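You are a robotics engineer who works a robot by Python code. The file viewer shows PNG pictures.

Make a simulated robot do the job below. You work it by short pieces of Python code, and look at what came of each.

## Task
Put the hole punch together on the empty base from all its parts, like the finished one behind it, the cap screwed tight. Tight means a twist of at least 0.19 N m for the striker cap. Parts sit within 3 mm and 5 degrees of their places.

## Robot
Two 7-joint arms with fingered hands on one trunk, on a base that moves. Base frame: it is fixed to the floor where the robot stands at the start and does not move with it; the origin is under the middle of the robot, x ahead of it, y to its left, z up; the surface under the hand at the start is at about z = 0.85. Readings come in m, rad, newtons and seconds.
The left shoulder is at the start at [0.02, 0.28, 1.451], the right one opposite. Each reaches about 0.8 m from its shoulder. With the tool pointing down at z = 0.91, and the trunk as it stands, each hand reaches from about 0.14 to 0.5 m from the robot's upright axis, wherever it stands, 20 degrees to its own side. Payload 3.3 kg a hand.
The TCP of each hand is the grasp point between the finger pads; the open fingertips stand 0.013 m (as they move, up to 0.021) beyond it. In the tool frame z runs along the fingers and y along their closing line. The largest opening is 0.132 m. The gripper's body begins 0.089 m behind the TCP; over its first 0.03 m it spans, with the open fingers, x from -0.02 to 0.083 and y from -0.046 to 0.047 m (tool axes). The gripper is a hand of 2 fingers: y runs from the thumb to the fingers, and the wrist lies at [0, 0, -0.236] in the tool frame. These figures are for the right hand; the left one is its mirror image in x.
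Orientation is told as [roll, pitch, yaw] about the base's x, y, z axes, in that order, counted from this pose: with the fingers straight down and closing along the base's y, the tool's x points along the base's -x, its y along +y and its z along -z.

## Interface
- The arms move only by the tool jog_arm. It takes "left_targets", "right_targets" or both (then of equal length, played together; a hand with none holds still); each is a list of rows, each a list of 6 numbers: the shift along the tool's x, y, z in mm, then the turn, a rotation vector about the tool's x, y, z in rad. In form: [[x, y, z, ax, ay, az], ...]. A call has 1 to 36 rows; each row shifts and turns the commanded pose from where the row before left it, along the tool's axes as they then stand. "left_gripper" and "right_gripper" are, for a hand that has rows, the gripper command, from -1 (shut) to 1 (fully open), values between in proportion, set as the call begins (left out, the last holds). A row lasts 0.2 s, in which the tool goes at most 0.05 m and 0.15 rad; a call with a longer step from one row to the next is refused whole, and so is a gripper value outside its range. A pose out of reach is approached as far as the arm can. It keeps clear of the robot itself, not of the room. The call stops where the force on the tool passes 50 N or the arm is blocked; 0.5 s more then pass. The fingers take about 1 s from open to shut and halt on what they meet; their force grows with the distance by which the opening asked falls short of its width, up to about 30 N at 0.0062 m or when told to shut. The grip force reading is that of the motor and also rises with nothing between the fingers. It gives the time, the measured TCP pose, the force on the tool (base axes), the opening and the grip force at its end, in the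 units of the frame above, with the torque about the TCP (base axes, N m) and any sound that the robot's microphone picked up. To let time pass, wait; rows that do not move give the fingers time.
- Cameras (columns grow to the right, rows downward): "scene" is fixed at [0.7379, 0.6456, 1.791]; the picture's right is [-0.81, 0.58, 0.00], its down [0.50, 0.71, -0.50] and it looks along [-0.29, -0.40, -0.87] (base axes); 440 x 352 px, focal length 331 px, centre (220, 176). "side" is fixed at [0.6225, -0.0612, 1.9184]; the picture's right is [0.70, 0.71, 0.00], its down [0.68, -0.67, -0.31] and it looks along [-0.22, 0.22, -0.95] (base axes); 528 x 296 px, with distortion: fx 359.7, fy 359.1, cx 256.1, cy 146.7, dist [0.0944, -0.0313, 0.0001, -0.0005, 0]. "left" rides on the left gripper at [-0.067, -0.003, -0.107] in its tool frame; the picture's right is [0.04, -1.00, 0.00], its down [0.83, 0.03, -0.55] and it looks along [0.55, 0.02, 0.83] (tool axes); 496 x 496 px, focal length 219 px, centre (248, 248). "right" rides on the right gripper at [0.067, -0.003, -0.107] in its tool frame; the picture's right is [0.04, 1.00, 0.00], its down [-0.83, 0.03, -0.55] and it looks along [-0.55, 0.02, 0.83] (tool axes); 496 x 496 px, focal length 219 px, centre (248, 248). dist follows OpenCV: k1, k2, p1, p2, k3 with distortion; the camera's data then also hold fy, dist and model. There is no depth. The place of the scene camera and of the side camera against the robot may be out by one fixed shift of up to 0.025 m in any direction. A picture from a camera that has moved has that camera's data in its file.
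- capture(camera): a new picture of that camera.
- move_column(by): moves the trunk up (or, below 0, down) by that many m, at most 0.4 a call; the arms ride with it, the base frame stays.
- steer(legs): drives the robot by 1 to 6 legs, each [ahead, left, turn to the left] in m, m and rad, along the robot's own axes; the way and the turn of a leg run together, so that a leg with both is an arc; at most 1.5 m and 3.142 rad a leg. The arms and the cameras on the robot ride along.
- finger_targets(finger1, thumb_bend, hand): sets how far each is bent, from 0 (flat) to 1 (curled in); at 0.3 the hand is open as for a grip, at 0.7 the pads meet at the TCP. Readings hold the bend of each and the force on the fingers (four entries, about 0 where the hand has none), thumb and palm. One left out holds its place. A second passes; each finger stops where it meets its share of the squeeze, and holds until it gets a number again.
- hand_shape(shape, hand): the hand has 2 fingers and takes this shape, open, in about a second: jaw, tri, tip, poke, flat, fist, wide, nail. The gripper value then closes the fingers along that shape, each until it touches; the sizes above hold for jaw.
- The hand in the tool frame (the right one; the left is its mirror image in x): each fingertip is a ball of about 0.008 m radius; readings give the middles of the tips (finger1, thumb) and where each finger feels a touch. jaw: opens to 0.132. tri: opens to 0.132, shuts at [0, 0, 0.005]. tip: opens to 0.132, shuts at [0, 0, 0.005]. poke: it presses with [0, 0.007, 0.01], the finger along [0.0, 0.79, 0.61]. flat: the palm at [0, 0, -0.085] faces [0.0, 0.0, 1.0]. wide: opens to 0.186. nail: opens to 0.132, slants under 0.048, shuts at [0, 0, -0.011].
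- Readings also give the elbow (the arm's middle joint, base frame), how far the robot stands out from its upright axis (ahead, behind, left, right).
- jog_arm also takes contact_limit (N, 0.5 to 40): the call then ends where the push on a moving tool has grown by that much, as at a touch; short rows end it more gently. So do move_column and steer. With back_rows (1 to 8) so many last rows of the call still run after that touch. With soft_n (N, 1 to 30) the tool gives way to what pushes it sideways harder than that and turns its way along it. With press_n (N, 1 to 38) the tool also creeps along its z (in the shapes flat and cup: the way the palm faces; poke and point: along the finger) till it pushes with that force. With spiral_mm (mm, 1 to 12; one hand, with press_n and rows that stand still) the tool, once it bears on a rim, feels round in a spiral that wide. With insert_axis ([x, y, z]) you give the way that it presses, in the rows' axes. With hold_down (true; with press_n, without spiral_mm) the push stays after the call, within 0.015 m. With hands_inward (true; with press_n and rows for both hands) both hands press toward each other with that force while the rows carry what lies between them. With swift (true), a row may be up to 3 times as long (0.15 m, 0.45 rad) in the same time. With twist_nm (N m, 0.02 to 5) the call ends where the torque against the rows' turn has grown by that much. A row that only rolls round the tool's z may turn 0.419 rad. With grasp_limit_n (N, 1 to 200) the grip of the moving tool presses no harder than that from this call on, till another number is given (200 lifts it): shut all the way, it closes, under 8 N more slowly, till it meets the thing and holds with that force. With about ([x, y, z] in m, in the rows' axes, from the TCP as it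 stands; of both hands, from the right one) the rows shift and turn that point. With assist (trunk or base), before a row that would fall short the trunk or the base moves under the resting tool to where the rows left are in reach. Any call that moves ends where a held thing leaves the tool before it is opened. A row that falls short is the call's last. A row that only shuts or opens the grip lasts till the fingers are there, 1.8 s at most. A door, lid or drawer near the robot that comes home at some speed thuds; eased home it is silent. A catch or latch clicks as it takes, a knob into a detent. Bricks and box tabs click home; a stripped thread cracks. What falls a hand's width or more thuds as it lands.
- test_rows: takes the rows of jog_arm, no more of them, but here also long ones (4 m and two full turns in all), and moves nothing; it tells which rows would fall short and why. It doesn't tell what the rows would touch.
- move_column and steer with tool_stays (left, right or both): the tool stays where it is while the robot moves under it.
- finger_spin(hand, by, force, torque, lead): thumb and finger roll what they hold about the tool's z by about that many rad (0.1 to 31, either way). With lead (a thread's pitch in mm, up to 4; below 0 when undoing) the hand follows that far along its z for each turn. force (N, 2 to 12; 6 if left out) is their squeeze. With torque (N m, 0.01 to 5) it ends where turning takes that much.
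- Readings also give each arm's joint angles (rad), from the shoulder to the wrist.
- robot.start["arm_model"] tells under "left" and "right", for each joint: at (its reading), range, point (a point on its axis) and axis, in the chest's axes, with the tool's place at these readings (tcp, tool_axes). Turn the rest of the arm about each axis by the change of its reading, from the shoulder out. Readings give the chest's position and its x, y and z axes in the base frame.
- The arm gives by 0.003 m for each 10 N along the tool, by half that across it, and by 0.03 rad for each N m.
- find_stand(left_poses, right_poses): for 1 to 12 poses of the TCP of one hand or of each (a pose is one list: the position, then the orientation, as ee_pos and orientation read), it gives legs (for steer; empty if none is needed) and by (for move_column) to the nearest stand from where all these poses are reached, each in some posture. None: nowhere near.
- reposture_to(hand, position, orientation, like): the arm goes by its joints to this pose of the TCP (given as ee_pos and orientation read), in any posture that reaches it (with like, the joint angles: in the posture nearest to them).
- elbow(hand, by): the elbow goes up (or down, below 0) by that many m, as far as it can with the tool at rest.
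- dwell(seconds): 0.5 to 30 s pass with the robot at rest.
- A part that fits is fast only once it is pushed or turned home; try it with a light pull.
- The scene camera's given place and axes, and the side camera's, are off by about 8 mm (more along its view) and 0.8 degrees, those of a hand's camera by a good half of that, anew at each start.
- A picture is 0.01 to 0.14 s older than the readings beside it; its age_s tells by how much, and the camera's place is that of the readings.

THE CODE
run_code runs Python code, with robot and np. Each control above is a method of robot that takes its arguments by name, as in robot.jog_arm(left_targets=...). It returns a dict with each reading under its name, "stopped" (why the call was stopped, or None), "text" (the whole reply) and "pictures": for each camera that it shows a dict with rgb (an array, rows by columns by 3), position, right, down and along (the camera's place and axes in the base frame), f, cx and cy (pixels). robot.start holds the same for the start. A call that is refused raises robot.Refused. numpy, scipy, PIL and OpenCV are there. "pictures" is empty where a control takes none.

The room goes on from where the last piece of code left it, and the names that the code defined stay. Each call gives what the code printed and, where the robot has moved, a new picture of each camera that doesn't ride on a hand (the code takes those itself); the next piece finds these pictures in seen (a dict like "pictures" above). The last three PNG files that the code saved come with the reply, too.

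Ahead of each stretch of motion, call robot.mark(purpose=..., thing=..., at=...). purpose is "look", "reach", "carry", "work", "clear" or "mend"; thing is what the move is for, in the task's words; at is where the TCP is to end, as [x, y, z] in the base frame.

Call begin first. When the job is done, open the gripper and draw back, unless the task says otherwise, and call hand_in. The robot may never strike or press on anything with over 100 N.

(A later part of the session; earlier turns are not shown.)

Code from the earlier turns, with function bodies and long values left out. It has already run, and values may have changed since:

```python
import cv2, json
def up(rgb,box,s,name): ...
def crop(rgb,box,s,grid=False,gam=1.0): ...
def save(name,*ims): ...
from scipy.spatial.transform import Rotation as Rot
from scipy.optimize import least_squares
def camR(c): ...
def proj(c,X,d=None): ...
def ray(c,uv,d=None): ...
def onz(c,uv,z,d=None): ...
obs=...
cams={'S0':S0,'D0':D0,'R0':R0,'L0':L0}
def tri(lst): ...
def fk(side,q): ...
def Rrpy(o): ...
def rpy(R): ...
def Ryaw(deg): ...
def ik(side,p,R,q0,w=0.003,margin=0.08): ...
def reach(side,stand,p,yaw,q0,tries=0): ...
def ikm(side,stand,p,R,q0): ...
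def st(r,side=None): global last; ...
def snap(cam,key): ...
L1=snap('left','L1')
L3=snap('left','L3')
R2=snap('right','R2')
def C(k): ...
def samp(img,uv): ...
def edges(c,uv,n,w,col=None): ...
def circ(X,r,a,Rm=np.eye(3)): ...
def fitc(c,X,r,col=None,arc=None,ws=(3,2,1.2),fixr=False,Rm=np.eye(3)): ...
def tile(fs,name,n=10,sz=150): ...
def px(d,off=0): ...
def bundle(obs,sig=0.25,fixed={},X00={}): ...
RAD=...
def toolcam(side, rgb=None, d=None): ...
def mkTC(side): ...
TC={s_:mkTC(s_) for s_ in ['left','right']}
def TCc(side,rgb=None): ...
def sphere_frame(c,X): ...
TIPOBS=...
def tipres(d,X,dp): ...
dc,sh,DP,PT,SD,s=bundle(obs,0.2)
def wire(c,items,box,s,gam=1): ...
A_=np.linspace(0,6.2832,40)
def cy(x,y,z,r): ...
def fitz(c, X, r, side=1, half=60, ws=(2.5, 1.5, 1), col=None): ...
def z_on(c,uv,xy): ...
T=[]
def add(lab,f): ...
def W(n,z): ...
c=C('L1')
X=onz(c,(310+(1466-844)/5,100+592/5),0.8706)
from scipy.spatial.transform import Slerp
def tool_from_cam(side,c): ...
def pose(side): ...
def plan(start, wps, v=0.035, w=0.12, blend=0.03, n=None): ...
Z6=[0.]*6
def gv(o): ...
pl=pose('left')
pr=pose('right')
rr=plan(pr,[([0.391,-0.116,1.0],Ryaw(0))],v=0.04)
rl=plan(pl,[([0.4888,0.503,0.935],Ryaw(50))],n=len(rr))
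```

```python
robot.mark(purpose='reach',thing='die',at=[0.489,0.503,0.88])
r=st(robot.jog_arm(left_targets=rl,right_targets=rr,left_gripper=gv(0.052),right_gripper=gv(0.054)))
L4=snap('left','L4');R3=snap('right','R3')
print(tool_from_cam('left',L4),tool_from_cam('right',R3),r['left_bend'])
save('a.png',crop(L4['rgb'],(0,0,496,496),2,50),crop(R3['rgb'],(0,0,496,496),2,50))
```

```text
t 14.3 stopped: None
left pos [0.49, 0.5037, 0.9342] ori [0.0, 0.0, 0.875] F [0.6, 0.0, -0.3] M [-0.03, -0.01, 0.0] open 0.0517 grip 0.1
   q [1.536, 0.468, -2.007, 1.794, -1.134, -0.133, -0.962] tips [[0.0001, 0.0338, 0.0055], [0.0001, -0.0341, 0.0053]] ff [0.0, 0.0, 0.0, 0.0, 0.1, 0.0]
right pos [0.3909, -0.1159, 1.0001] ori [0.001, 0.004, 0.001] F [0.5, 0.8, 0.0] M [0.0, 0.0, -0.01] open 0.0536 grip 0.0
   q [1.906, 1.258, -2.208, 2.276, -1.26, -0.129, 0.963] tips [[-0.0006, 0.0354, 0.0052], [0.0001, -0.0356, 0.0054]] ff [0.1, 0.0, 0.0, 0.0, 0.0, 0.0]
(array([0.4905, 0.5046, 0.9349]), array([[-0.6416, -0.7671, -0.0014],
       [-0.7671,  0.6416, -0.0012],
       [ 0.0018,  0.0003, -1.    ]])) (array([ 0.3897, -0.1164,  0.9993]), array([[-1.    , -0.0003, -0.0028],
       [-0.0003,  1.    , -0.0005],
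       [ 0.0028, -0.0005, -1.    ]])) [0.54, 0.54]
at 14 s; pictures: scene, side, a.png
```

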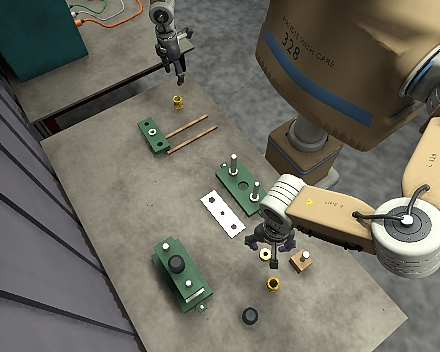

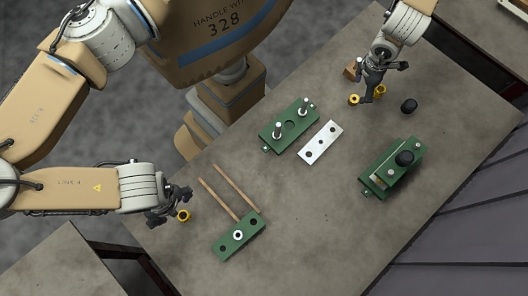

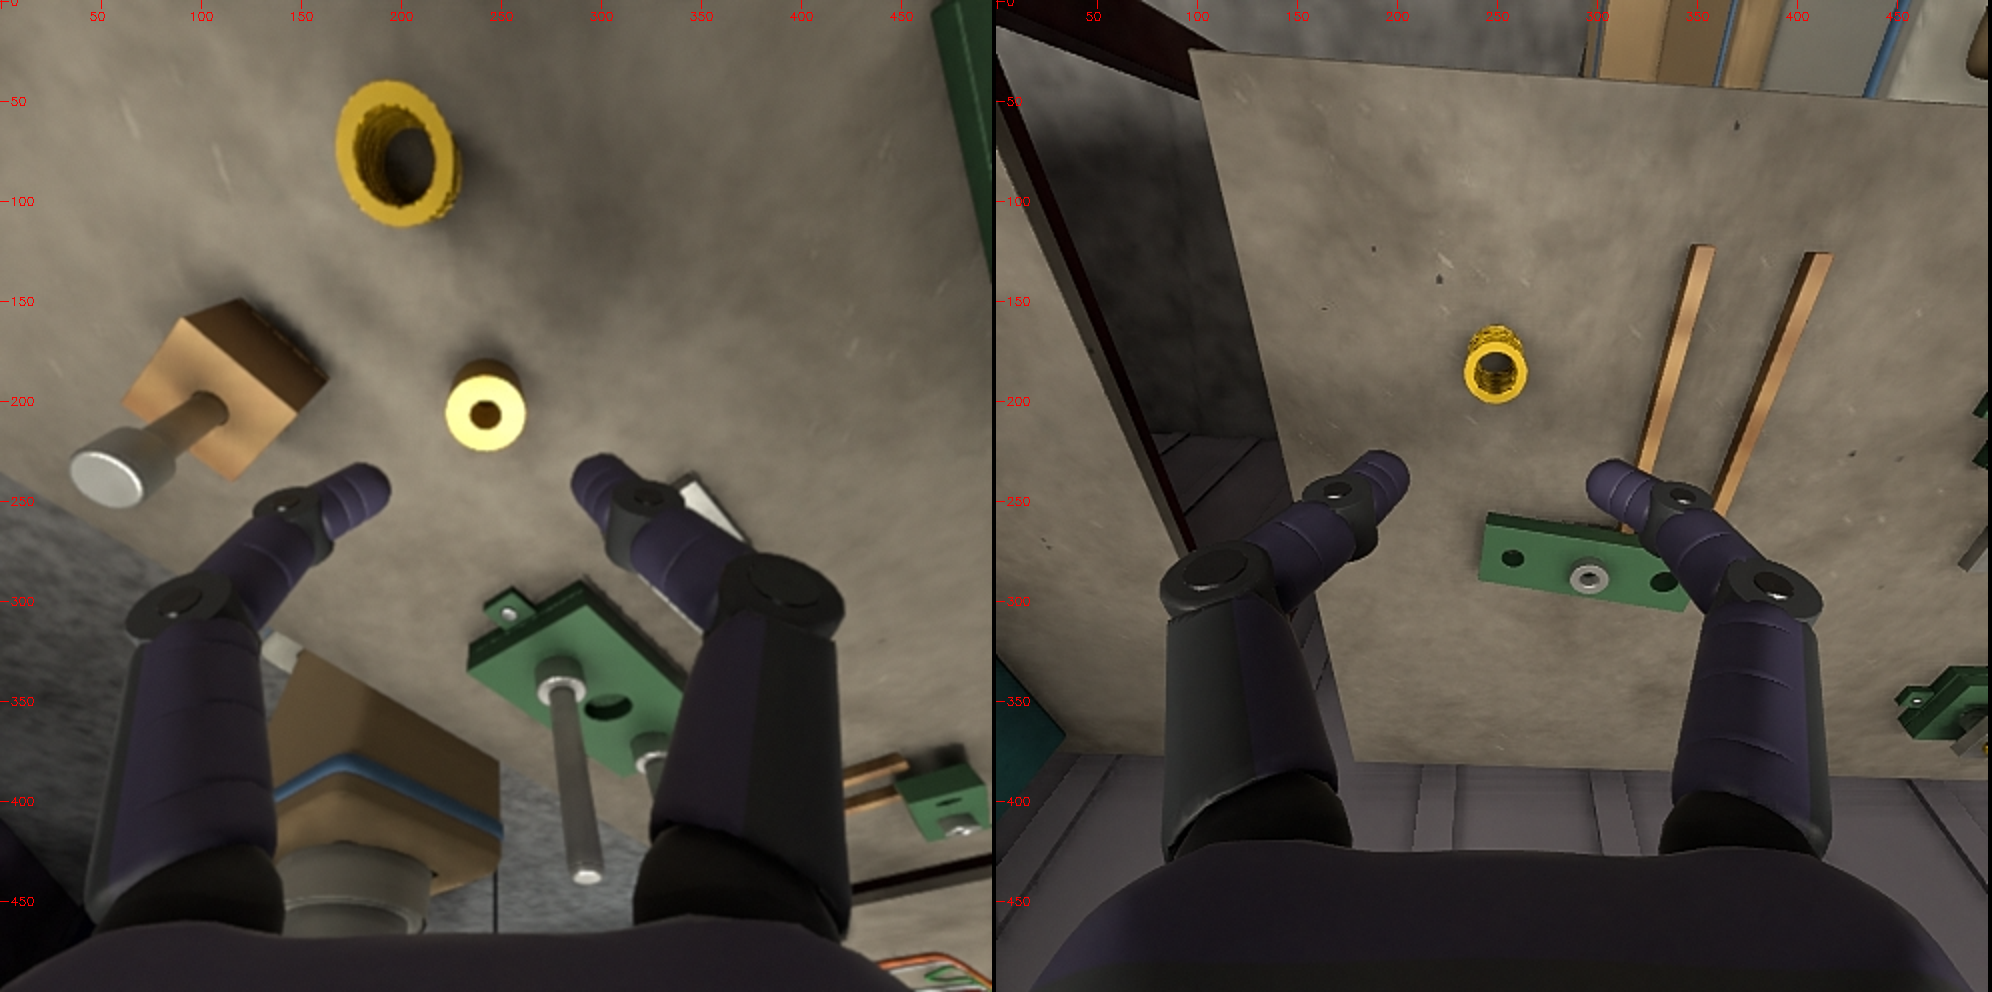

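```python
TPN=np.array([0,0,1.])
def tp_R():
    y=PT['tpA']-PT['tpB'];y/=np.linalg.norm(y);x=np.cross(y,[0,0,1]);x/=np.linalg.norm(x);return np.array([x,y,np.cross(x,y)]).T
RAD.update(postA=.0073,postB=.0058,scrA=.0044,scrB=.0044,plA=.0096,plB=.0082,die=.0157,spr1=.016,spr2=.016,pun=.0083,tpA=.0095,tpB=.008,tpM=.013,pock=.0166)
def addobs(k,names,ws=(2.5,1.5,1),alias={}):
    c=C(k);T=[];obs.setdefault(k,{})
    for n in names:
        f=fitc(c,PT[n],RAD[n],ws=ws,Rm=tp_R() if n.startswith('tp') else np.eye(3));obs[k][n]=tuple(f['uv']);T.append((k+' '+n,f));print(k,n,(f['X']-PT[n])*1000,round(f['r']*2000,1))
    return T
def rebundle(show=None):
    global dc,sh,DP,PT,SD
    dc,sh,DP,P2,SD,s=bundle(obs,0.2);PT.update(P2)
    print('L',dc['L'],'R',dc['R'],'rms',np.sqrt(np.mean(s.fun**2)),'tips',np.round(tipres(dc,0,0)*1.2,1))
    for n in (show or PT): print(n,PT[n],SD[n])
T=addobs('L4',['die','spr2','pun','pock','scrB','postB'])+addobs('R3',['spr1','tpB','tpM'])
for k in ['R0','R1','R2']: T+=addobs(k,['tpA','tpB','tpM'],ws=(1.5,1))
tile(T,'a.png',n=9,sz=200)
rebundle();print(DP['L4'],DP['R3'])
```

```text
L4 die [0.6033 0.6743 0.    ] 31.8
L4 spr2 [0.7771 0.9409 0.    ] 31.6
L4 pun [-0.3144  1.0098  0.    ] 17.2
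L4 pock [-0.0872 -1.3859  0.    ] 31.6
L4 scrB [ 0.3359 -0.5307  0.    ] 8.8
L4 postB [-2.0161 -4.0934  0.    ] 13.1
R3 spr1 [-0.4383 -0.0973  0.    ] 31.9
R3 tpB [-0.1144 -0.3096 -0.0334] 16.4
R3 tpM [-0.2195 -0.5071 -0.055 ] 26.8
R0 tpA [ 0.2486 -0.1831 -0.0172] 19.2
R0 tpB [-0.1153  0.1374  0.0135] 16.2
R0 tpM [ 0.2287 -0.0405 -0.0024] 27.0
R1 tpA [-0.0385  0.1536  0.0158] 19.4
R1 tpB [ 0.1277 -0.0761 -0.0069] 16.4
R1 tpM [-0.0574  0.0647  0.0063] 26.7
R2 tpA [-0.0548 -0.1038 -0.0113] 19.5
R2 tpB [ 0.144  -0.033  -0.0023] 16.4
R2 tpM [ 0.0783 -0.0856 -0.0084] 27.0
L [ 0.0045 -0.0042  0.0039  0.0057  0.0036 -0.0015] R [-0.0006 -0.0015 -0.0032  0.0036 -0.0048  0.0026] rms 0.49798828513267046 tips [ 0.4 -0.5  0.9  0.2 -0.1 -0.7 -0.2  0. ]
cap [0.623  0.6036 0.8841] [0.0006 0.0006 0.0011]
die [0.489  0.5032 0.8732] [0.0005 0.0005 0.0009]
fA [0.7083 0.3566 0.9697] [0.0009 0.0011 0.0023]
fB [0.711  0.4664 0.9702] [0.0009 0.001  0.0022]
fcap [0.7095 0.4112 0.9895] [0.0009 0.0011 0.0022]
fscr [0.7073 0.3089 0.8585] [0.0013 0.0011 0.0018]
plA [0.5128 0.2737 0.8589] [0.0006 0.0006 0.0009]
plB [0.5096 0.3837 0.8592] [0.0005 0.0005 0.0009]
plM [0.5112 0.3287 0.8591] [0.0006 0.0005 0.0009]
pock [0.4079 0.2963 0.8704] [0.0006 0.0006 0.0009]
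postA [0.4064 0.2409 0.9701] [0.0005 0.0005 0.0007]
postB [0.4083 0.3509 0.9703] [0.0005 0.0005 0.0007]
pun [0.4223 0.5757 0.9386] [0.0005 0.0004 0.0008]
scrA [0.4059 0.1941 0.8581] [0.0007 0.0007 0.0019]
scrB [0.4094 0.3981 0.859 ] [0.0006 0.0005 0.0008]
spr1 [ 0.3912 -0.116   0.8846] [0.0008 0.0007 0.0017]
spr2 [0.5254 0.5783 0.888 ] [0.0005 0.0005 0.0009]
tpA [0.541  0.0119 0.8774] [0.0008 0.0007 0.0011]
tpB [ 0.5326 -0.0976  0.8657] [0.0009 0.0007 0.0011]
tpM [ 0.5368 -0.0439  0.8813] [0.0008 0.0007 0.001 ]
[-0.      0.0002  0.0013  0.0004 -0.0004  0.0004] [ 0.      0.0001  0.     -0.0001  0.0002 -0.0001]
at 14 s; pictures: a.png
```

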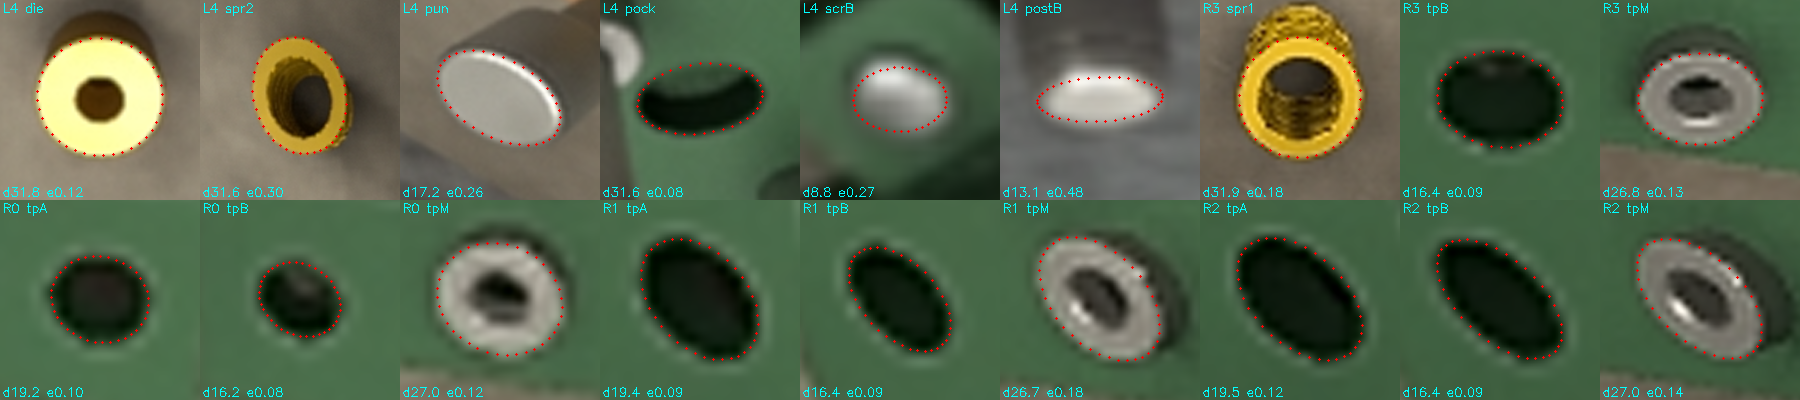

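```python
def poseBA(side,key):
    c=C(key);t=TCc(side);Rt=camR(c)@camR(t).T;return c['position']-Rt@t['position'],Rt
p=poseBA('left','L4');print(p)
rows=plan(p,[([PT['die'][0],PT['die'][1],0.8738],Ryaw(50))],v=0.025)
r=st(robot.jog_arm(left_targets=rows),'left')
L5=snap('left','L5')
c=TCc('left',L5['rgb'])
f=fitc(c,[0,0,0.0006],0.0157,ws=(6,3,1.5),col=[1,1,-1]);print('die in tool',f['X'],f['r'])
save('a.png',crop(L5['rgb'],(130,140,370,340),4,20))
```

```text
(array([0.4899, 0.504 , 0.9339]), array([[-0.642 , -0.7667, -0.0012],
       [-0.7667,  0.642 , -0.0008],
       [ 0.0014,  0.0004, -1.    ]]))
t 15.6 stopped: None
left pos [0.4868, 0.5037, 0.8752] ori [0.002, -0.002, 0.873] F [0.7, -0.2, 0.1] M [0.05, 0.01, 0.03] open 0.0517 grip 0.1
   q [1.395, 0.421, -2.054, 1.635, -1.023, -0.199, -1.066] tips [[0.0001, 0.0338, 0.0055], [0.0001, -0.0341, 0.0053]] ff [0.1, 0.1, 0.0, 0.0, 0.0, 0.1]
die in tool [-0.001  -0.0007  0.0006] 0.01558200854939919
at 16 s; pictures: scene, side, a.png
```

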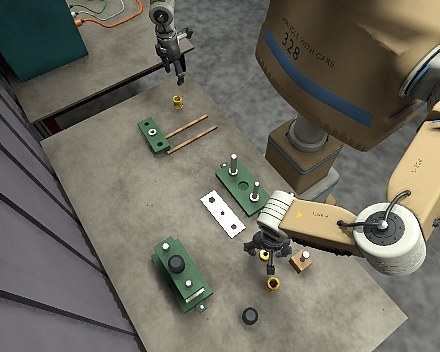

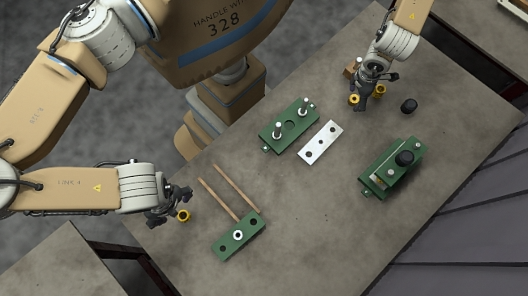

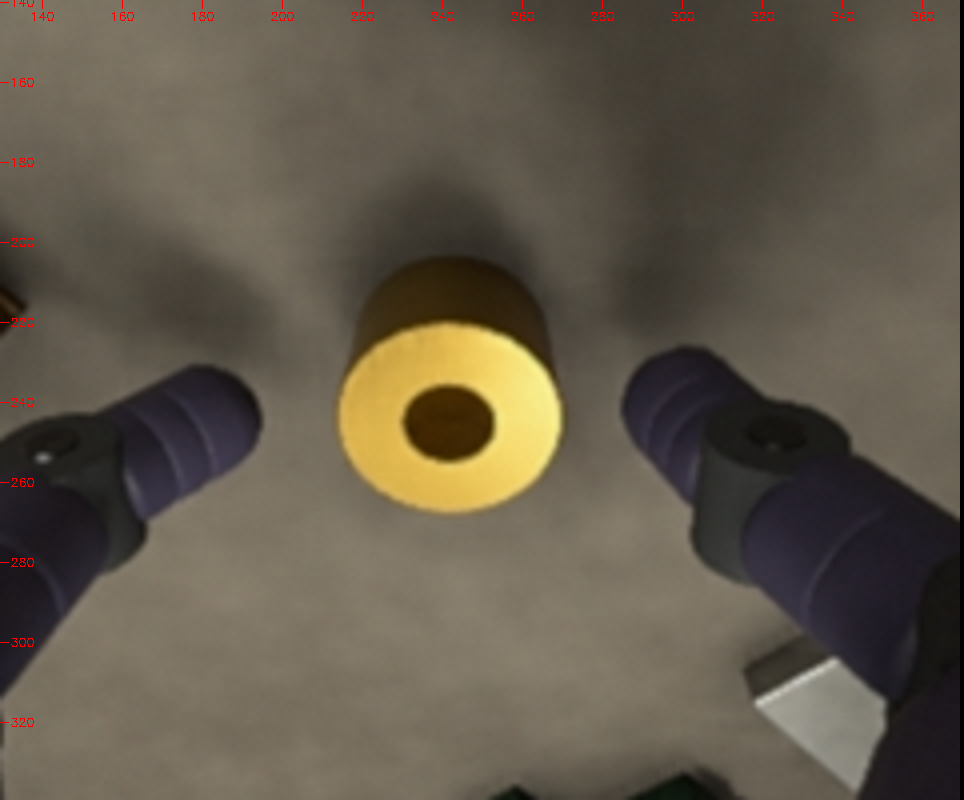

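```python
r=st(robot.jog_arm(left_targets=[[0,-0.6,1.3,0,0,0],Z6,Z6],left_gripper=-1,grasp_limit_n=15),'left');print(r['text'])
L6=snap('left','L6')
c=TCc('left',L6['rgb'])
f=fitc(c,[0,0,0.0006],0.0157,ws=(6,3,1.5),col=[1,1,-1]);print('die in tool',f['X'],f['r'])
save('a.png',crop(L6['rgb'],(130,140,370,340),4,20))
```

```text
t 16.7 stopped: None
left pos [0.4883, 0.5026, 0.8751] ori [0.0, -0.002, 0.873] F [0.1, -0.8, 0.3] M [-0.01, 0.03, -0.01] open 0.027 grip 3.5
   q [1.393, 0.419, -2.054, 1.634, -1.019, -0.202, -1.068] tips [[0.0006, 0.0236, 0.0053], [-0.0004, -0.0219, 0.0057]] ff [1.1, 0.1, 0.0, 0.0, 1.1, 0.0]
t: 16.7
left_ee_pos: [0.4883, 0.5026, 0.8751]
left_orientation: [0.0, -0.002, 0.873]
left_contact_force: [0.1, -0.8, 0.3]
left_mean force: [0.1, -0.05, 0.13]
left_moment: [-0.01, 0.03, -0.01]
left_opening: 0.027
left_finger_force: 3.5
left_shape: jaw
left_bend: [0.61, 0.62]
left_finger forces: [1.1, 0.1, 0.0, 0.0, 1.1, 0.0]
left_fingertips: [[0.0006, 0.0236, 0.0053], [-0.0004, -0.0219, 0.0057]]
left_touch: [[-0.0006, 0.0161, 0.006], [0.0008, -0.0147, 0.0052]]
left_joint angles: [1.393, 0.419, -2.054, 1.634, -1.019, -0.202, -1.068]
left_elbow: [0.4303, 0.6606, 1.2896]
right_ee_pos: [0.3909, -0.1162, 0.9999]
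right_orientation: [0.001, 0.004, 0.0]
right_contact_force: [0.3, 0.0, 0.1]
right_mean force: [-0.16, 0.02, 0.03]
right_moment: [0.02, 0.02, -0.04]
right_opening: 0.0536
right_finger_force: 0.1
right_shape: jaw
right_bend: [0.54, 0.54]
right_finger forces: [0.1, 0.1, 0.0, 0.0, 0.0, 0.0]
right_fingertips: [[-0.0006, 0.0354, 0.0052], [0.0001, -0.0356, 0.0054]]
right_joint angles: [1.906, 1.258, -2.208, 2.274, -1.258, -0.129, 0.963]
right_elbow: [0.2725, -0.2599, 1.3704]
left joints allow a turn about the tool's z of: [2.094, -4.189]
trunk travel left (down, up): [-0.632, 0.129]
robot x, y, heading: [0.139, 0.2861, -0.003]
stands out: [0.418, 0.308, 0.446, 0.622]
chest position: [0.1435, 0.2868, 1.3517]
chest axes: [[1.0, -0.0015, -0.006], [0.0015, 1.0, 0.0011], [0.006, -0.0011, 1.0]]
die in tool [-0.0008  0.0012  0.0006] 0.01574378241846104
at 17 s; pictures: scene, side, a.png
```

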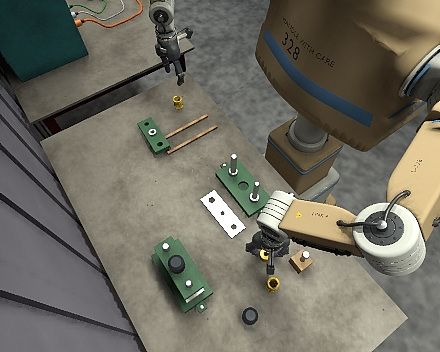

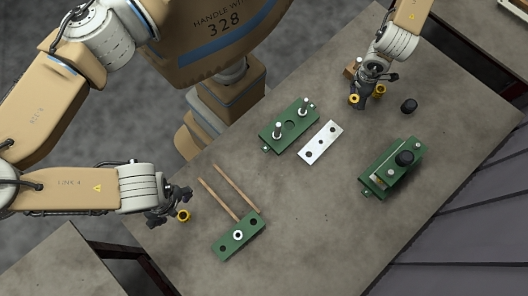

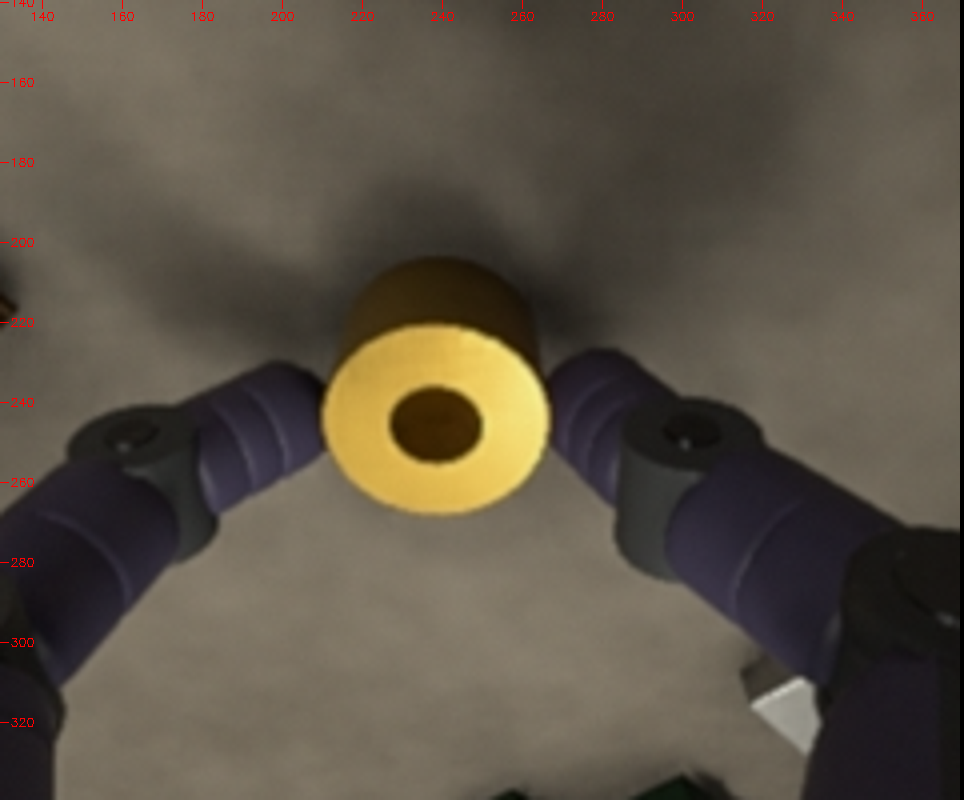

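```python
r=st(robot.dwell(seconds=0.5),'left');print(r.get('left_touch'),r['left_bend'])
```

```text
t 17.2 stopped: None
left pos [0.4882, 0.5029, 0.8747] ori [0.0, -0.002, 0.873] F [-0.5, -0.7, 0.2] M [-0.01, -0.01, -0.01] open 0.0271 grip 15.4
   q [1.391, 0.419, -2.056, 1.632, -1.019, -0.202, -1.068] tips [[0.0, 0.0213, 0.0053], [0.0001, -0.0198, 0.004]] ff [12.5, 0.0, 0.0, 0.0, 12.5, 0.0]
[[-0.0014, 0.016, 0.0044], [0.001, -0.015, 0.0042]] [0.62, 0.62]
at 17 s; pictures: scene, side
```

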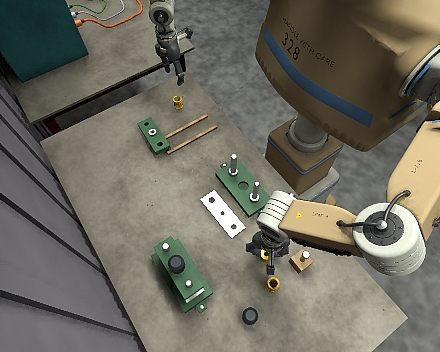

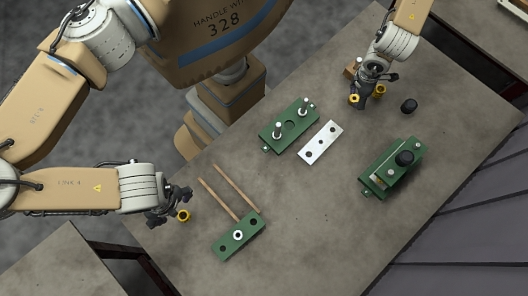

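```python
BC=(PT['postA']+PT['postB'])/2;print(BC,PT['pock'])
def rpose(r,side): return np.array(r[side+'_ee_pos']),Rrpy(r[side+'_orientation'])
def avg(*ps): return np.mean([p for p,_ in ps],0),Rot.from_matrix([R for _,R in ps]).mean().as_matrix()
def now(side): return avg(pose(side),rpose(last,side))
robot.mark(purpose='carry',thing='die',at=[0.4075,0.296,0.885])
p=now('left')
rows=plan(p,[([0.487,0.495,0.96],None),([0.45,0.41,1.025],None),([0.4076,0.296,1.025],None),([0.4076,0.296,0.975],Ryaw(50))],blend=0.04)
print(len(rows),robot.test_rows(left_targets=rows)['text'])
r=st(robot.jog_arm(left_targets=rows),'left')
L7=snap('left','L7')
save('a.png',crop(L7['rgb'],(0,0,496,496),2,50))
```

```text
[0.4074 0.2959 0.9702] [0.4079 0.2963 0.8704]
13 every row is in reach
left fingertips at the last pose, as now bent (base frame): [[0.392, 0.31, 0.969], [0.423, 0.283, 0.97]]
t 20.3 stopped: None
left pos [0.408, 0.2935, 0.972] ori [0.0, -0.002, 0.873] F [0.7, -0.1, -0.4] M [-0.02, -0.02, -0.04] open 0.0273 grip 15.3
   q [1.621, -0.218, -1.948, 1.702, -1.182, -0.005, -0.356] tips [[0.0, 0.0213, 0.0053], [0.0001, -0.0198, 0.004]] ff [12.7, 0.1, 0.0, 0.1, 12.7, 0.0]
at 20 s; pictures: scene, side, a.png
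```

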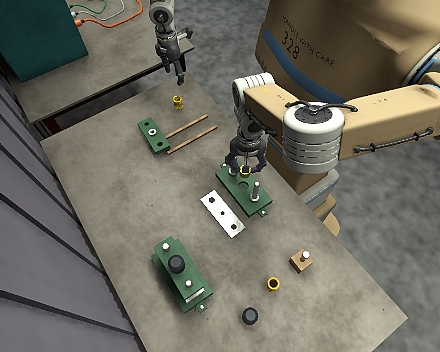

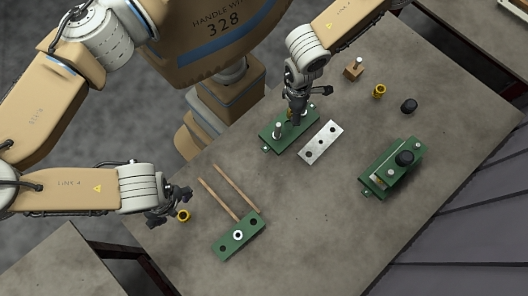

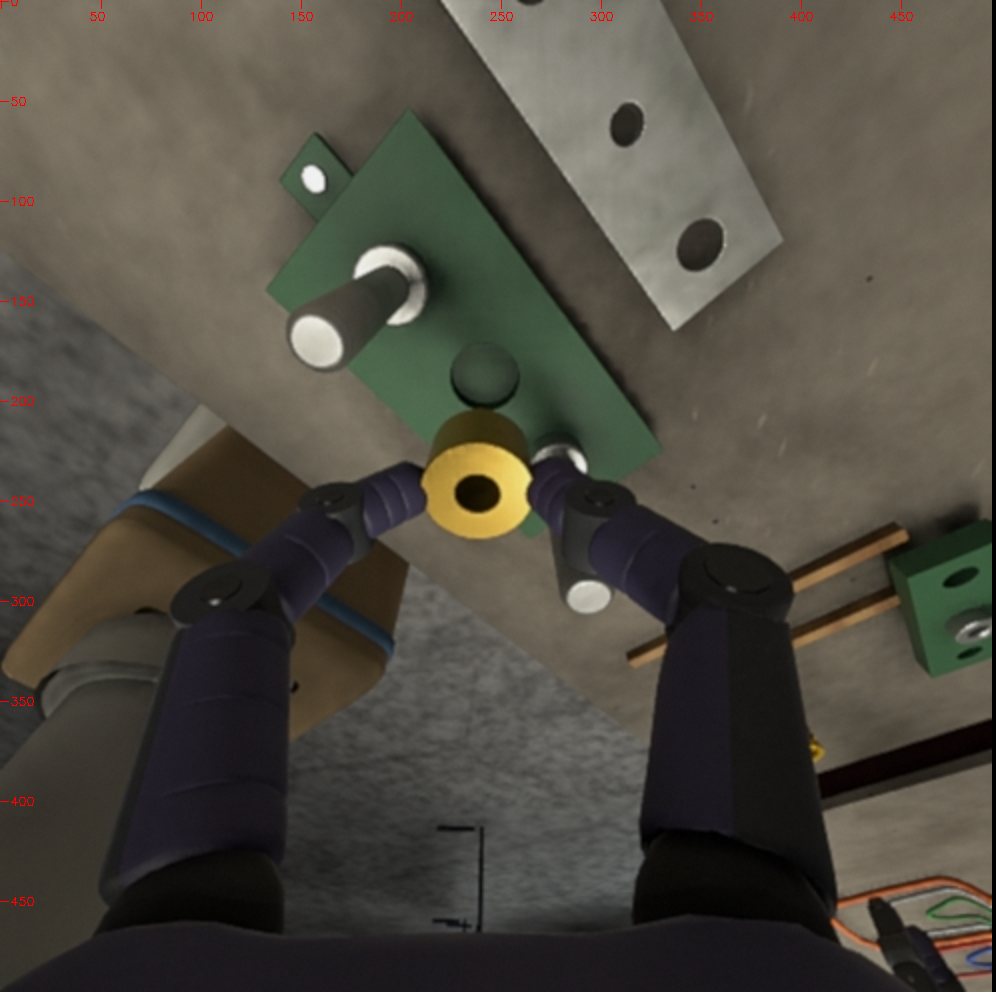

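```python
T=addobs('L7',['postA','postB','pock','scrB','plA','plM'],ws=(5,2.5,1.5,1))
obs['L4'].pop('postB')
rebundle(['postA','postB','pock','plA','plM','plB']);print(DP['L7'])
def fitcyl(c,X,r,h,Rm=np.eye(3),top=None,bot=None,ws=(3,1.5,1),free=(1,1,1,1,1),col=None,colb=None,extra=[]):
    # top circle at X, bottom circle at X+h*z; arcs in degrees about the cylinder's own axes
    X=np.array(X,float);Rm=Rm.copy();free=np.array(free,float)
    arcs=[(0,r,top,col),(h,r,bot,colb)]+extra
    def pts(X,Rm,da=0): return [circ(X+hh*Rm[:,2],rr,np.radians(np.concatenate([np.linspace(p,q,max(4,int(abs(q-p)/5))) for p,q in np.reshape(a,(-1,2))]))+da,Rm) for hh,rr,a,_ in arcs if a is not None]
    use=[a for a in arcs if a[2] is not None]
    for w in ws:
        E=[];N=[]
        for P0,P1,(hh,rr,a,cl) in zip(pts(X,Rm),pts(X,Rm,0.01),use):
            uv=proj(c,P0);t=proj(c,P1)-uv;n=np.stack([t[:,1],-t[:,0]],1);n/=np.linalg.norm(n,axis=1)[:,None];n*=np.sign(np.sum(n*(uv-proj(c,X+hh*Rm[:,2])),1))[:,None]
            e,m=edges(c,uv,n,w,cl);E.append(e);N.append(n)
        E=np.vstack(E);N=np.vstack(N)
        def upd(x):
            x=x*free;return X+x[:3]*1e-3,Rot.from_rotvec([x[3]*.01,x[4]*.01,0]).as_matrix()@Rm
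        s=least_squares(lambda x:np.r_[np.sum((proj(c,np.vstack(pts(*upd(x))))-E)*N,1),0.02*x],np.zeros(5),loss='cauchy',f_scale=0.3)
        X,Rm=upd(s.x)
    return dict(X=X,Rm=Rm,bot=X+h*Rm[:,2],pts=np.vstack(pts(X,Rm)),rms=np.sqrt(np.mean(s.fun**2)),c=c)
for k in ['L6','L7']:
    c=TCc('left',cams[k]['rgb'])
    f=fitcyl(c,[-0.0008,0.0012,0.0006],0.01575,0.022,top=[-60,60,120,240],bot=[120,240]);print(k,f['X'],f['bot'],f['Rm'][:,2],f['rms'])
pb=poseBA('left','L7');print(pb)
print('pocket in tool',pb[1].T@(PT['pock']-pb[0]),pb[1].T@(np.r_[((PT['postA']+PT['postB'])/2)[:2],0.8704]-pb[0]))
tile(T,'a.png',n=6,sz=200)
save('b.png',wire(c,[f['pts']],(190,160,290,290),8))
```

```text
L7 postA [-1.3202 -0.6782  0.    ] 14.8
L7 postB [-1.2097  0.7899  0.    ] 11.5
L7 pock [-0.837   0.5081  0.    ] 33.1
L7 scrB [-1.0683  1.1966  0.    ] 8.8
L7 plA [-0.6516  0.4235  0.    ] 19.7
L7 plM [-0.5929  0.5921  0.    ] 12.8
L [ 0.0045 -0.0043  0.004   0.0048  0.0038 -0.001 ] R [-0.0004 -0.0015 -0.0034  0.0039 -0.0051  0.0029] rms 0.5036644508014528 tips [ 0.3 -0.5  1.   0.1 -0.6 -0.6 -0.2  0.1]
postA [0.4062 0.241  0.9706] [0.0005 0.0005 0.0007]
postB [0.4081 0.351  0.9705] [0.0005 0.0004 0.0007]
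pock [0.4077 0.2964 0.871 ] [0.0006 0.0005 0.0009]
plA [0.5124 0.2738 0.8592] [0.0006 0.0005 0.0009]
plM [0.5108 0.3287 0.8595] [0.0005 0.0005 0.0009]
plB [0.5093 0.3837 0.8596] [0.0005 0.0005 0.0009]
[ 0.0006 -0.0003  0.0006  0.0003  0.0007  0.0003]
L6 [-0.0013  0.0011 -0.0002] [-0.0018  0.0012  0.0218] [-0.0255  0.0024  0.9997] 0.13317337386041206
L7 [-0.0011  0.0012 -0.0006] [-0.0015  0.0011  0.0214] [-0.0154 -0.0058  0.9999] 0.26062346859881524
(array([0.408 , 0.2949, 0.9718]), array([[-0.6424, -0.7663,  0.0001],
       [-0.7663,  0.6424, -0.0005],
       [ 0.0003, -0.0004, -1.    ]]))
pocket in tool [-0.001   0.0012  0.1008] [-0.0003  0.0015  0.1014]
at 20 s; pictures: a.png, b.png
```

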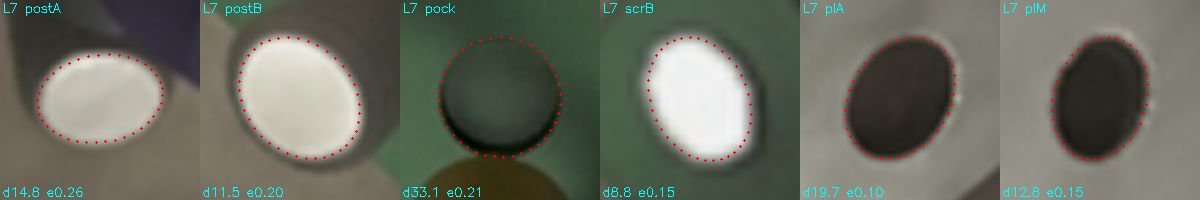

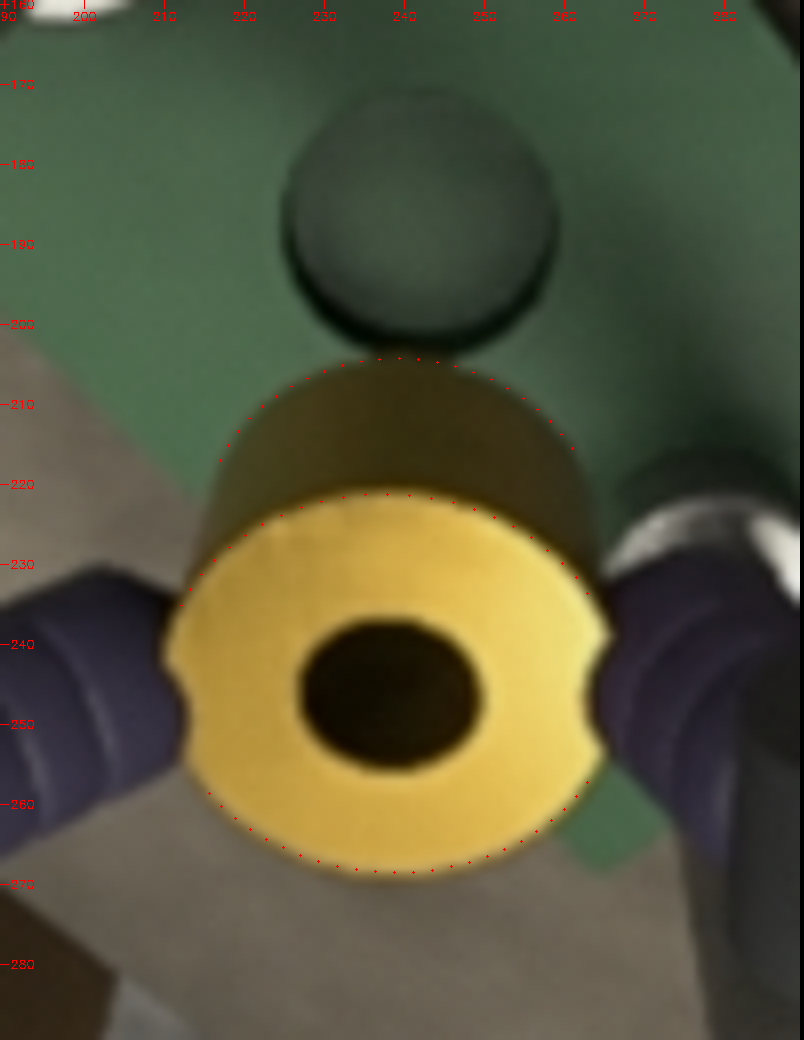

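```python
def goal_for(pb,obj_tool,world,R=None):
    R=pb[1] if R is None else R; return np.array(world)-R@np.array(obj_tool),R
PK=(PT['pock']+(PT['postA']+PT['postB'])/2)/2;PK[2]=0.8708
rows=plan(pb,[goal_for(pb,[-0.0013,0.0012,0.022],PK+[0,0,0.005])],v=0.025)
r=st(robot.jog_arm(left_targets=rows),'left')
L8=snap('left','L8')
c=C('L8')
save('a.png',crop(L8['rgb'],(0,0,496,496),2,50))
save('b.png',wire(c,[circ(PK,0.0166,A_)],(190,160,290,290),8,0.7))
```

```text
t 21.6 stopped: None
left pos [0.4069, 0.297, 0.9001] ori [0.0, -0.002, 0.873] F [-0.1, -0.7, -1.0] M [-0.01, 0.02, 0.0] open 0.0273 grip 14.9
   q [1.424, -0.244, -2.063, 1.524, -1.108, -0.127, -0.492] tips [[0.0, 0.0213, 0.0053], [0.0001, -0.0198, 0.004]] ff [12.8, 0.0, 0.0, 0.0, 12.6, 0.1]
at 22 s; pictures: scene, side, a.png, b.png
```

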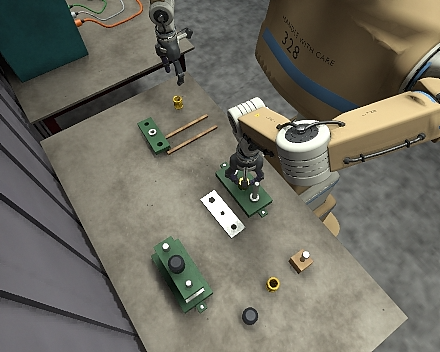

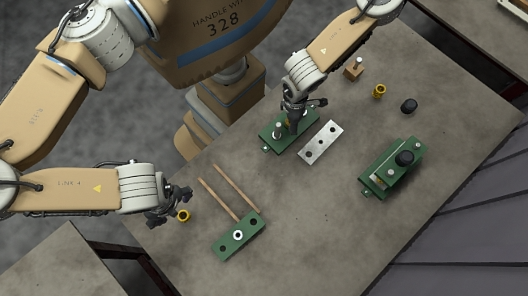

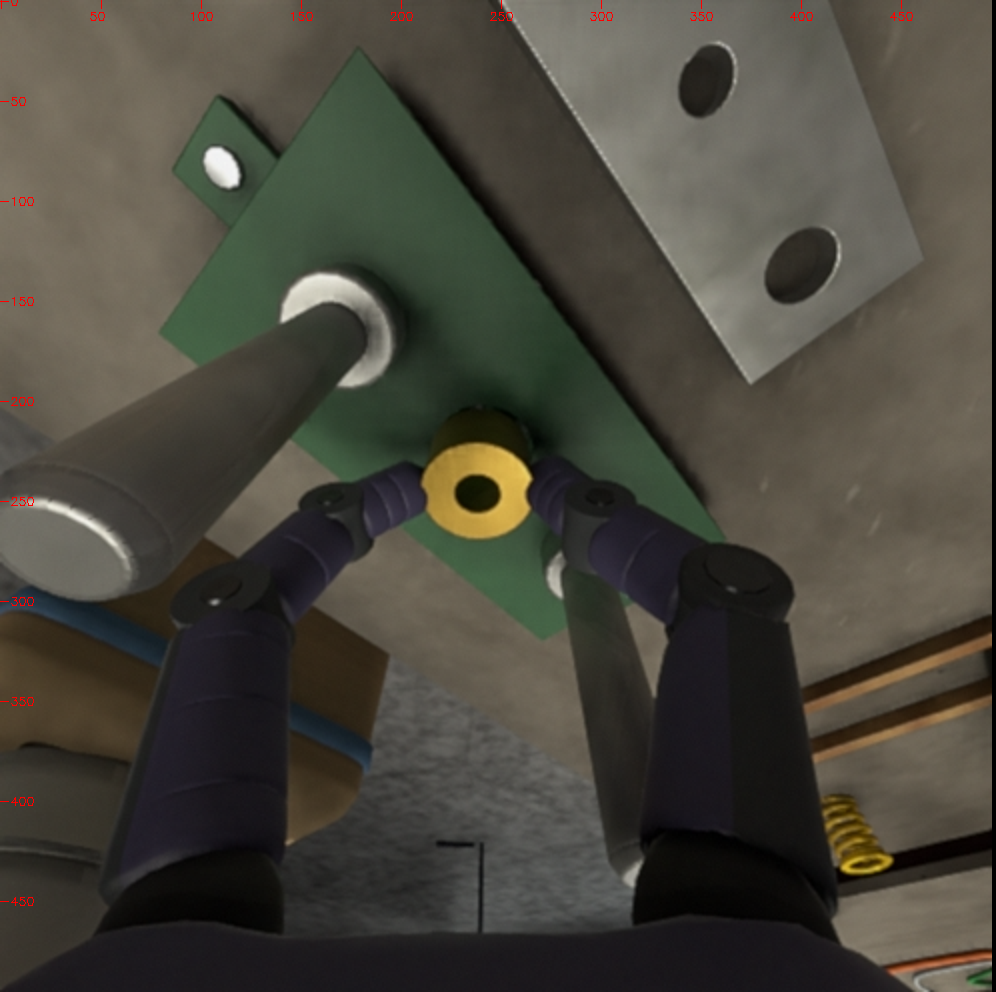

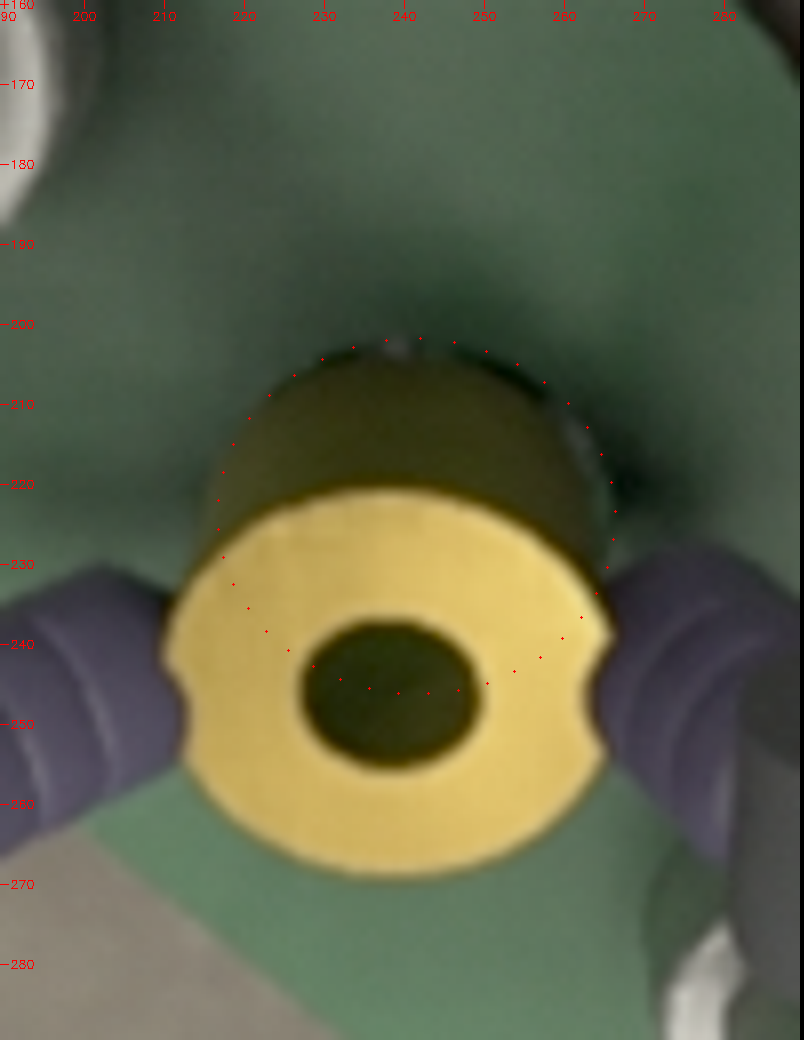

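```python
def fitline(c,A,B,t0=0.05,t1=0.5,ws=(4,1.5),col=None):
    a,b=proj(c,np.array(A)+(np.array(B)-A)*t0),proj(c,np.array(A)+(np.array(B)-A)*t1)
    for w in ws:
        uv=a+np.linspace(0,1,30)[:,None]*(b-a);d=(b-a)/np.linalg.norm(b-a);n=np.array([d[1],-d[0]])
        e,m=edges(c,uv,np.tile(n,(30,1)),w,col);off=(e-uv)@n;t=np.linspace(0,1,30)
        s=least_squares(lambda x:x[0]+x[1]*t-off,[np.median(off),0],loss='cauchy',f_scale=0.25);a,b=a+n*s.x[0],b+n*(s.x[0]+s.x[1])
    return a,b
def corner(c,X,N1,N2,L=0.03):
    ls=[]
    for N in (N1,N2):
        d=np.linalg.norm(N-X);a,b=fitline(c,X,N,0.003/d,L/d);ls.append(np.cross([*a,1],[*b,1]))
    p=np.cross(*ls);return p[:2]/p[2]
ax=PT['postB']-PT['postA'];ax[2]=0;ax/=np.linalg.norm(ax);ay=np.array([ax[1],-ax[0],0])
for n,(i,j) in dict(bFB=(1,1),bNB=(1,-1),bFA=(-1,1),bNA=(-1,-1)).items(): PT[n]=PK+ax*0.09*i+ay*0.045*j
NB=dict(bFB=('bNB','bFA'),bNB=('bFB','bNA'),bFA=('bNA','bFB'),bNA=('bFA','bNB'))
def addcorners(k,names):
    c=C(k);obs.setdefault(k,{})
    for n in names:
        uv=corner(c,PT[n],PT[NB[n][0]],PT[NB[n][1]]);obs[k][n]=tuple(uv);print(k,n,uv,uv-proj(c,PT[n]))
addcorners('L8',['bFB','bNB']);addcorners('L7',['bFB','bNB','bFA']);addcorners('R2',['bFB','bNB','bFA','bNA']);addcorners('R1',['bFB','bNB','bFA','bNA'])
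PT['colB']=np.array([*PT['postB'][:2],0.8845]);RAD['colB']=0.0138
T=addobs('L8',['plA','plM','scrB','colB'],ws=(4,2,1))+addobs('L7',['colB'])+addobs('L3',['colB'])+addobs('L4',['colB'])+addobs('R2',['colB'])
tile(T,'a.png',n=8,sz=200)
rebundle(['postA','postB','pock','colB','bFB','bNB','bFA','bNA']);print(DP['L8'])
pb=poseBA('left','L8');print(pb)
bc=np.mean([PT[n] for n in NB],0);print(bc)
print('pocket in tool',pb[1].T@(PT['pock']-pb[0]),pb[1].T@(bc-pb[0]))
c=TCc('left',L8['rgb']);f=fitcyl(c,[-0.0008,0.0012,0.0006],0.01575,0.022,top=[-60,60,120,240],bot=[120,170]);print(f['X'],f['bot'])
```

```text
L8 bFB [178.3441  22.5767] [-1.3097  0.3357]
L8 bNB [ 78.7663 166.633 ] [-0.0248  0.0862]
L7 bFB [203.6586  52.6675] [-0.6662 -0.0054]
L7 bNB [131.8656 145.205 ] [-0.1668  0.2687]
L7 bFA [332.7167 224.6544] [ 0.4955 -0.4801]
R2 bFB [300.2245 136.2399] [-0.0893  0.0054]
R2 bNB [313.3142  59.7727] [ 0.4554 -0.0444]
R2 bFA [182.1374 129.9731] [-0.2956  0.6875]
R2 bNA [174.3791  50.3079] [-0.2614 -0.0711]
R1 bFB [289.6257 129.3005] [-0.2705 -0.5995]
R1 bNB [298.584   69.3075] [ 0.3012 -0.3272]
R1 bFA [194.9925 125.1905] [-0.3186  0.9709]
R1 bNA [190.6212  62.0998] [-0.4042 -0.3208]
L8 plA [-0.2966  0.612   0.    ] 19.7
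L8 plM [-0.3372  0.4804  0.    ] 12.9
L8 scrB [-0.1326  0.2281  0.    ] 8.6
L8 colB [-0.7202  0.5851  0.    ] 27.7
L7 colB [-0.4831  0.218   0.    ] 28.0
L3 colB [-0.6491 -1.0762  0.    ] 28.6
L4 colB [-1.2809 -2.029   0.    ] 28.8
R2 colB [0.1395 0.2589 0.    ] 27.6
L [ 0.0046 -0.0043  0.0039  0.0049  0.0033 -0.0009] R [-0.0005 -0.0015 -0.0034  0.0044 -0.0049  0.0032] rms 0.5546337734352405 tips [ 0.3 -0.5  0.9 -0.  -0.5 -0.6 -0.3  0.3]
postA [0.4061 0.2411 0.9705] [0.0005 0.0005 0.0007]
postB [0.4081 0.3511 0.9705] [0.0005 0.0004 0.0007]
pock [0.4076 0.2965 0.8709] [0.0005 0.0005 0.0008]
colB [0.4081 0.3512 0.8861] [0.0005 0.0004 0.0008]
bFB [0.4537 0.3858 0.8699] [0.0005 0.0006 0.0017]
bNB [0.3635 0.3871 0.8702] [0.0006 0.0005 0.0009]
bFA [0.4517 0.2046 0.8693] [0.0006 0.0007 0.0012]
bNA [0.3596 0.205  0.864 ] [0.0011 0.0017 0.0068]
[ 0.0002  0.0002 -0.0001 -0.0001 -0.0002  0.0006]
(array([0.408 , 0.2964, 0.8991]), array([[-0.6422, -0.7665, -0.    ],
       [-0.7665,  0.6422, -0.001 ],
       [ 0.0008, -0.0006, -1.    ]]))
[0.4071 0.2957 0.8683]
pocket in tool [0.0001 0.0003 0.0282] [0.001  0.0002 0.0307]
[-0.0013  0.0012 -0.0009] [-0.0015  0.0011  0.0211]
at 22 s; pictures: a.png
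```

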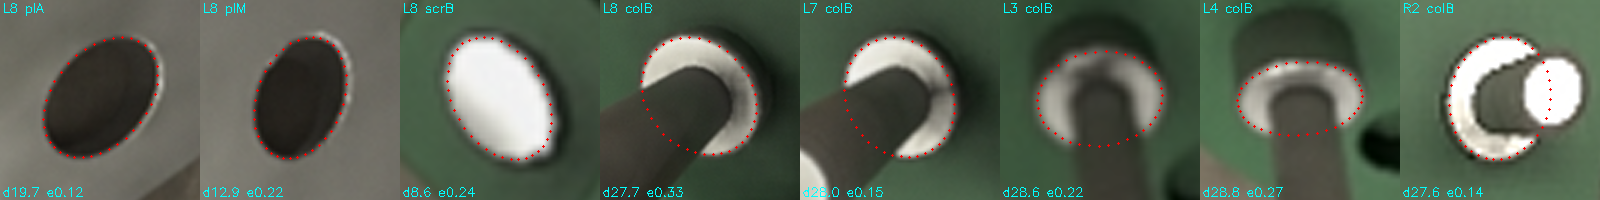

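```python
r=st(robot.jog_arm(left_targets=[[1.8,-0.7,2,0,0,0],[0,0,3,0,0,0],[0,0,3,0,0,0],[0,0,3,0,0,0],[0,0,2,0,0,0],[0,0,1.7,0,0,0]],contact_limit=4),'left')
L9=snap('left','L9')
save('b.png',crop(L9['rgb'],(170,150,310,300),6,10,0.7))
c=TCc('left',L9['rgb']);f=fitcyl(c,[-0.0008,0.0012,0.0006],0.01575,0.022,top=[-60,60,120,240],free=(1,1,1,0,0));print(f['X'],f['bot'],pose('left')[0])
```

```text
t 22.8 stopped: stopped in row 4 (left hand): the force on the tool changed by as much as was asked; the commanded pose now lies on the row's line, as far along as the tool got
left pos [0.4067, 0.2937, 0.8959] ori [0.0, -0.002, 0.873] F [1.5, 0.9, -0.1] M [-0.04, 0.0, 0.0] open 0.0274 grip 15.5
   q [1.396, -0.246, -2.053, 1.494, -1.122, -0.143, -0.517] tips [[0.0, 0.0213, 0.0053], [0.0001, -0.0198, 0.004]] ff [13.4, 0.0, 0.1, 0.0, 14.1, 0.0]
[-0.0016  0.0011 -0.0013] [-0.0016  0.0011  0.0207] [0.4078 0.2946 0.8938]
at 23 s; pictures: scene, side, b.png
```

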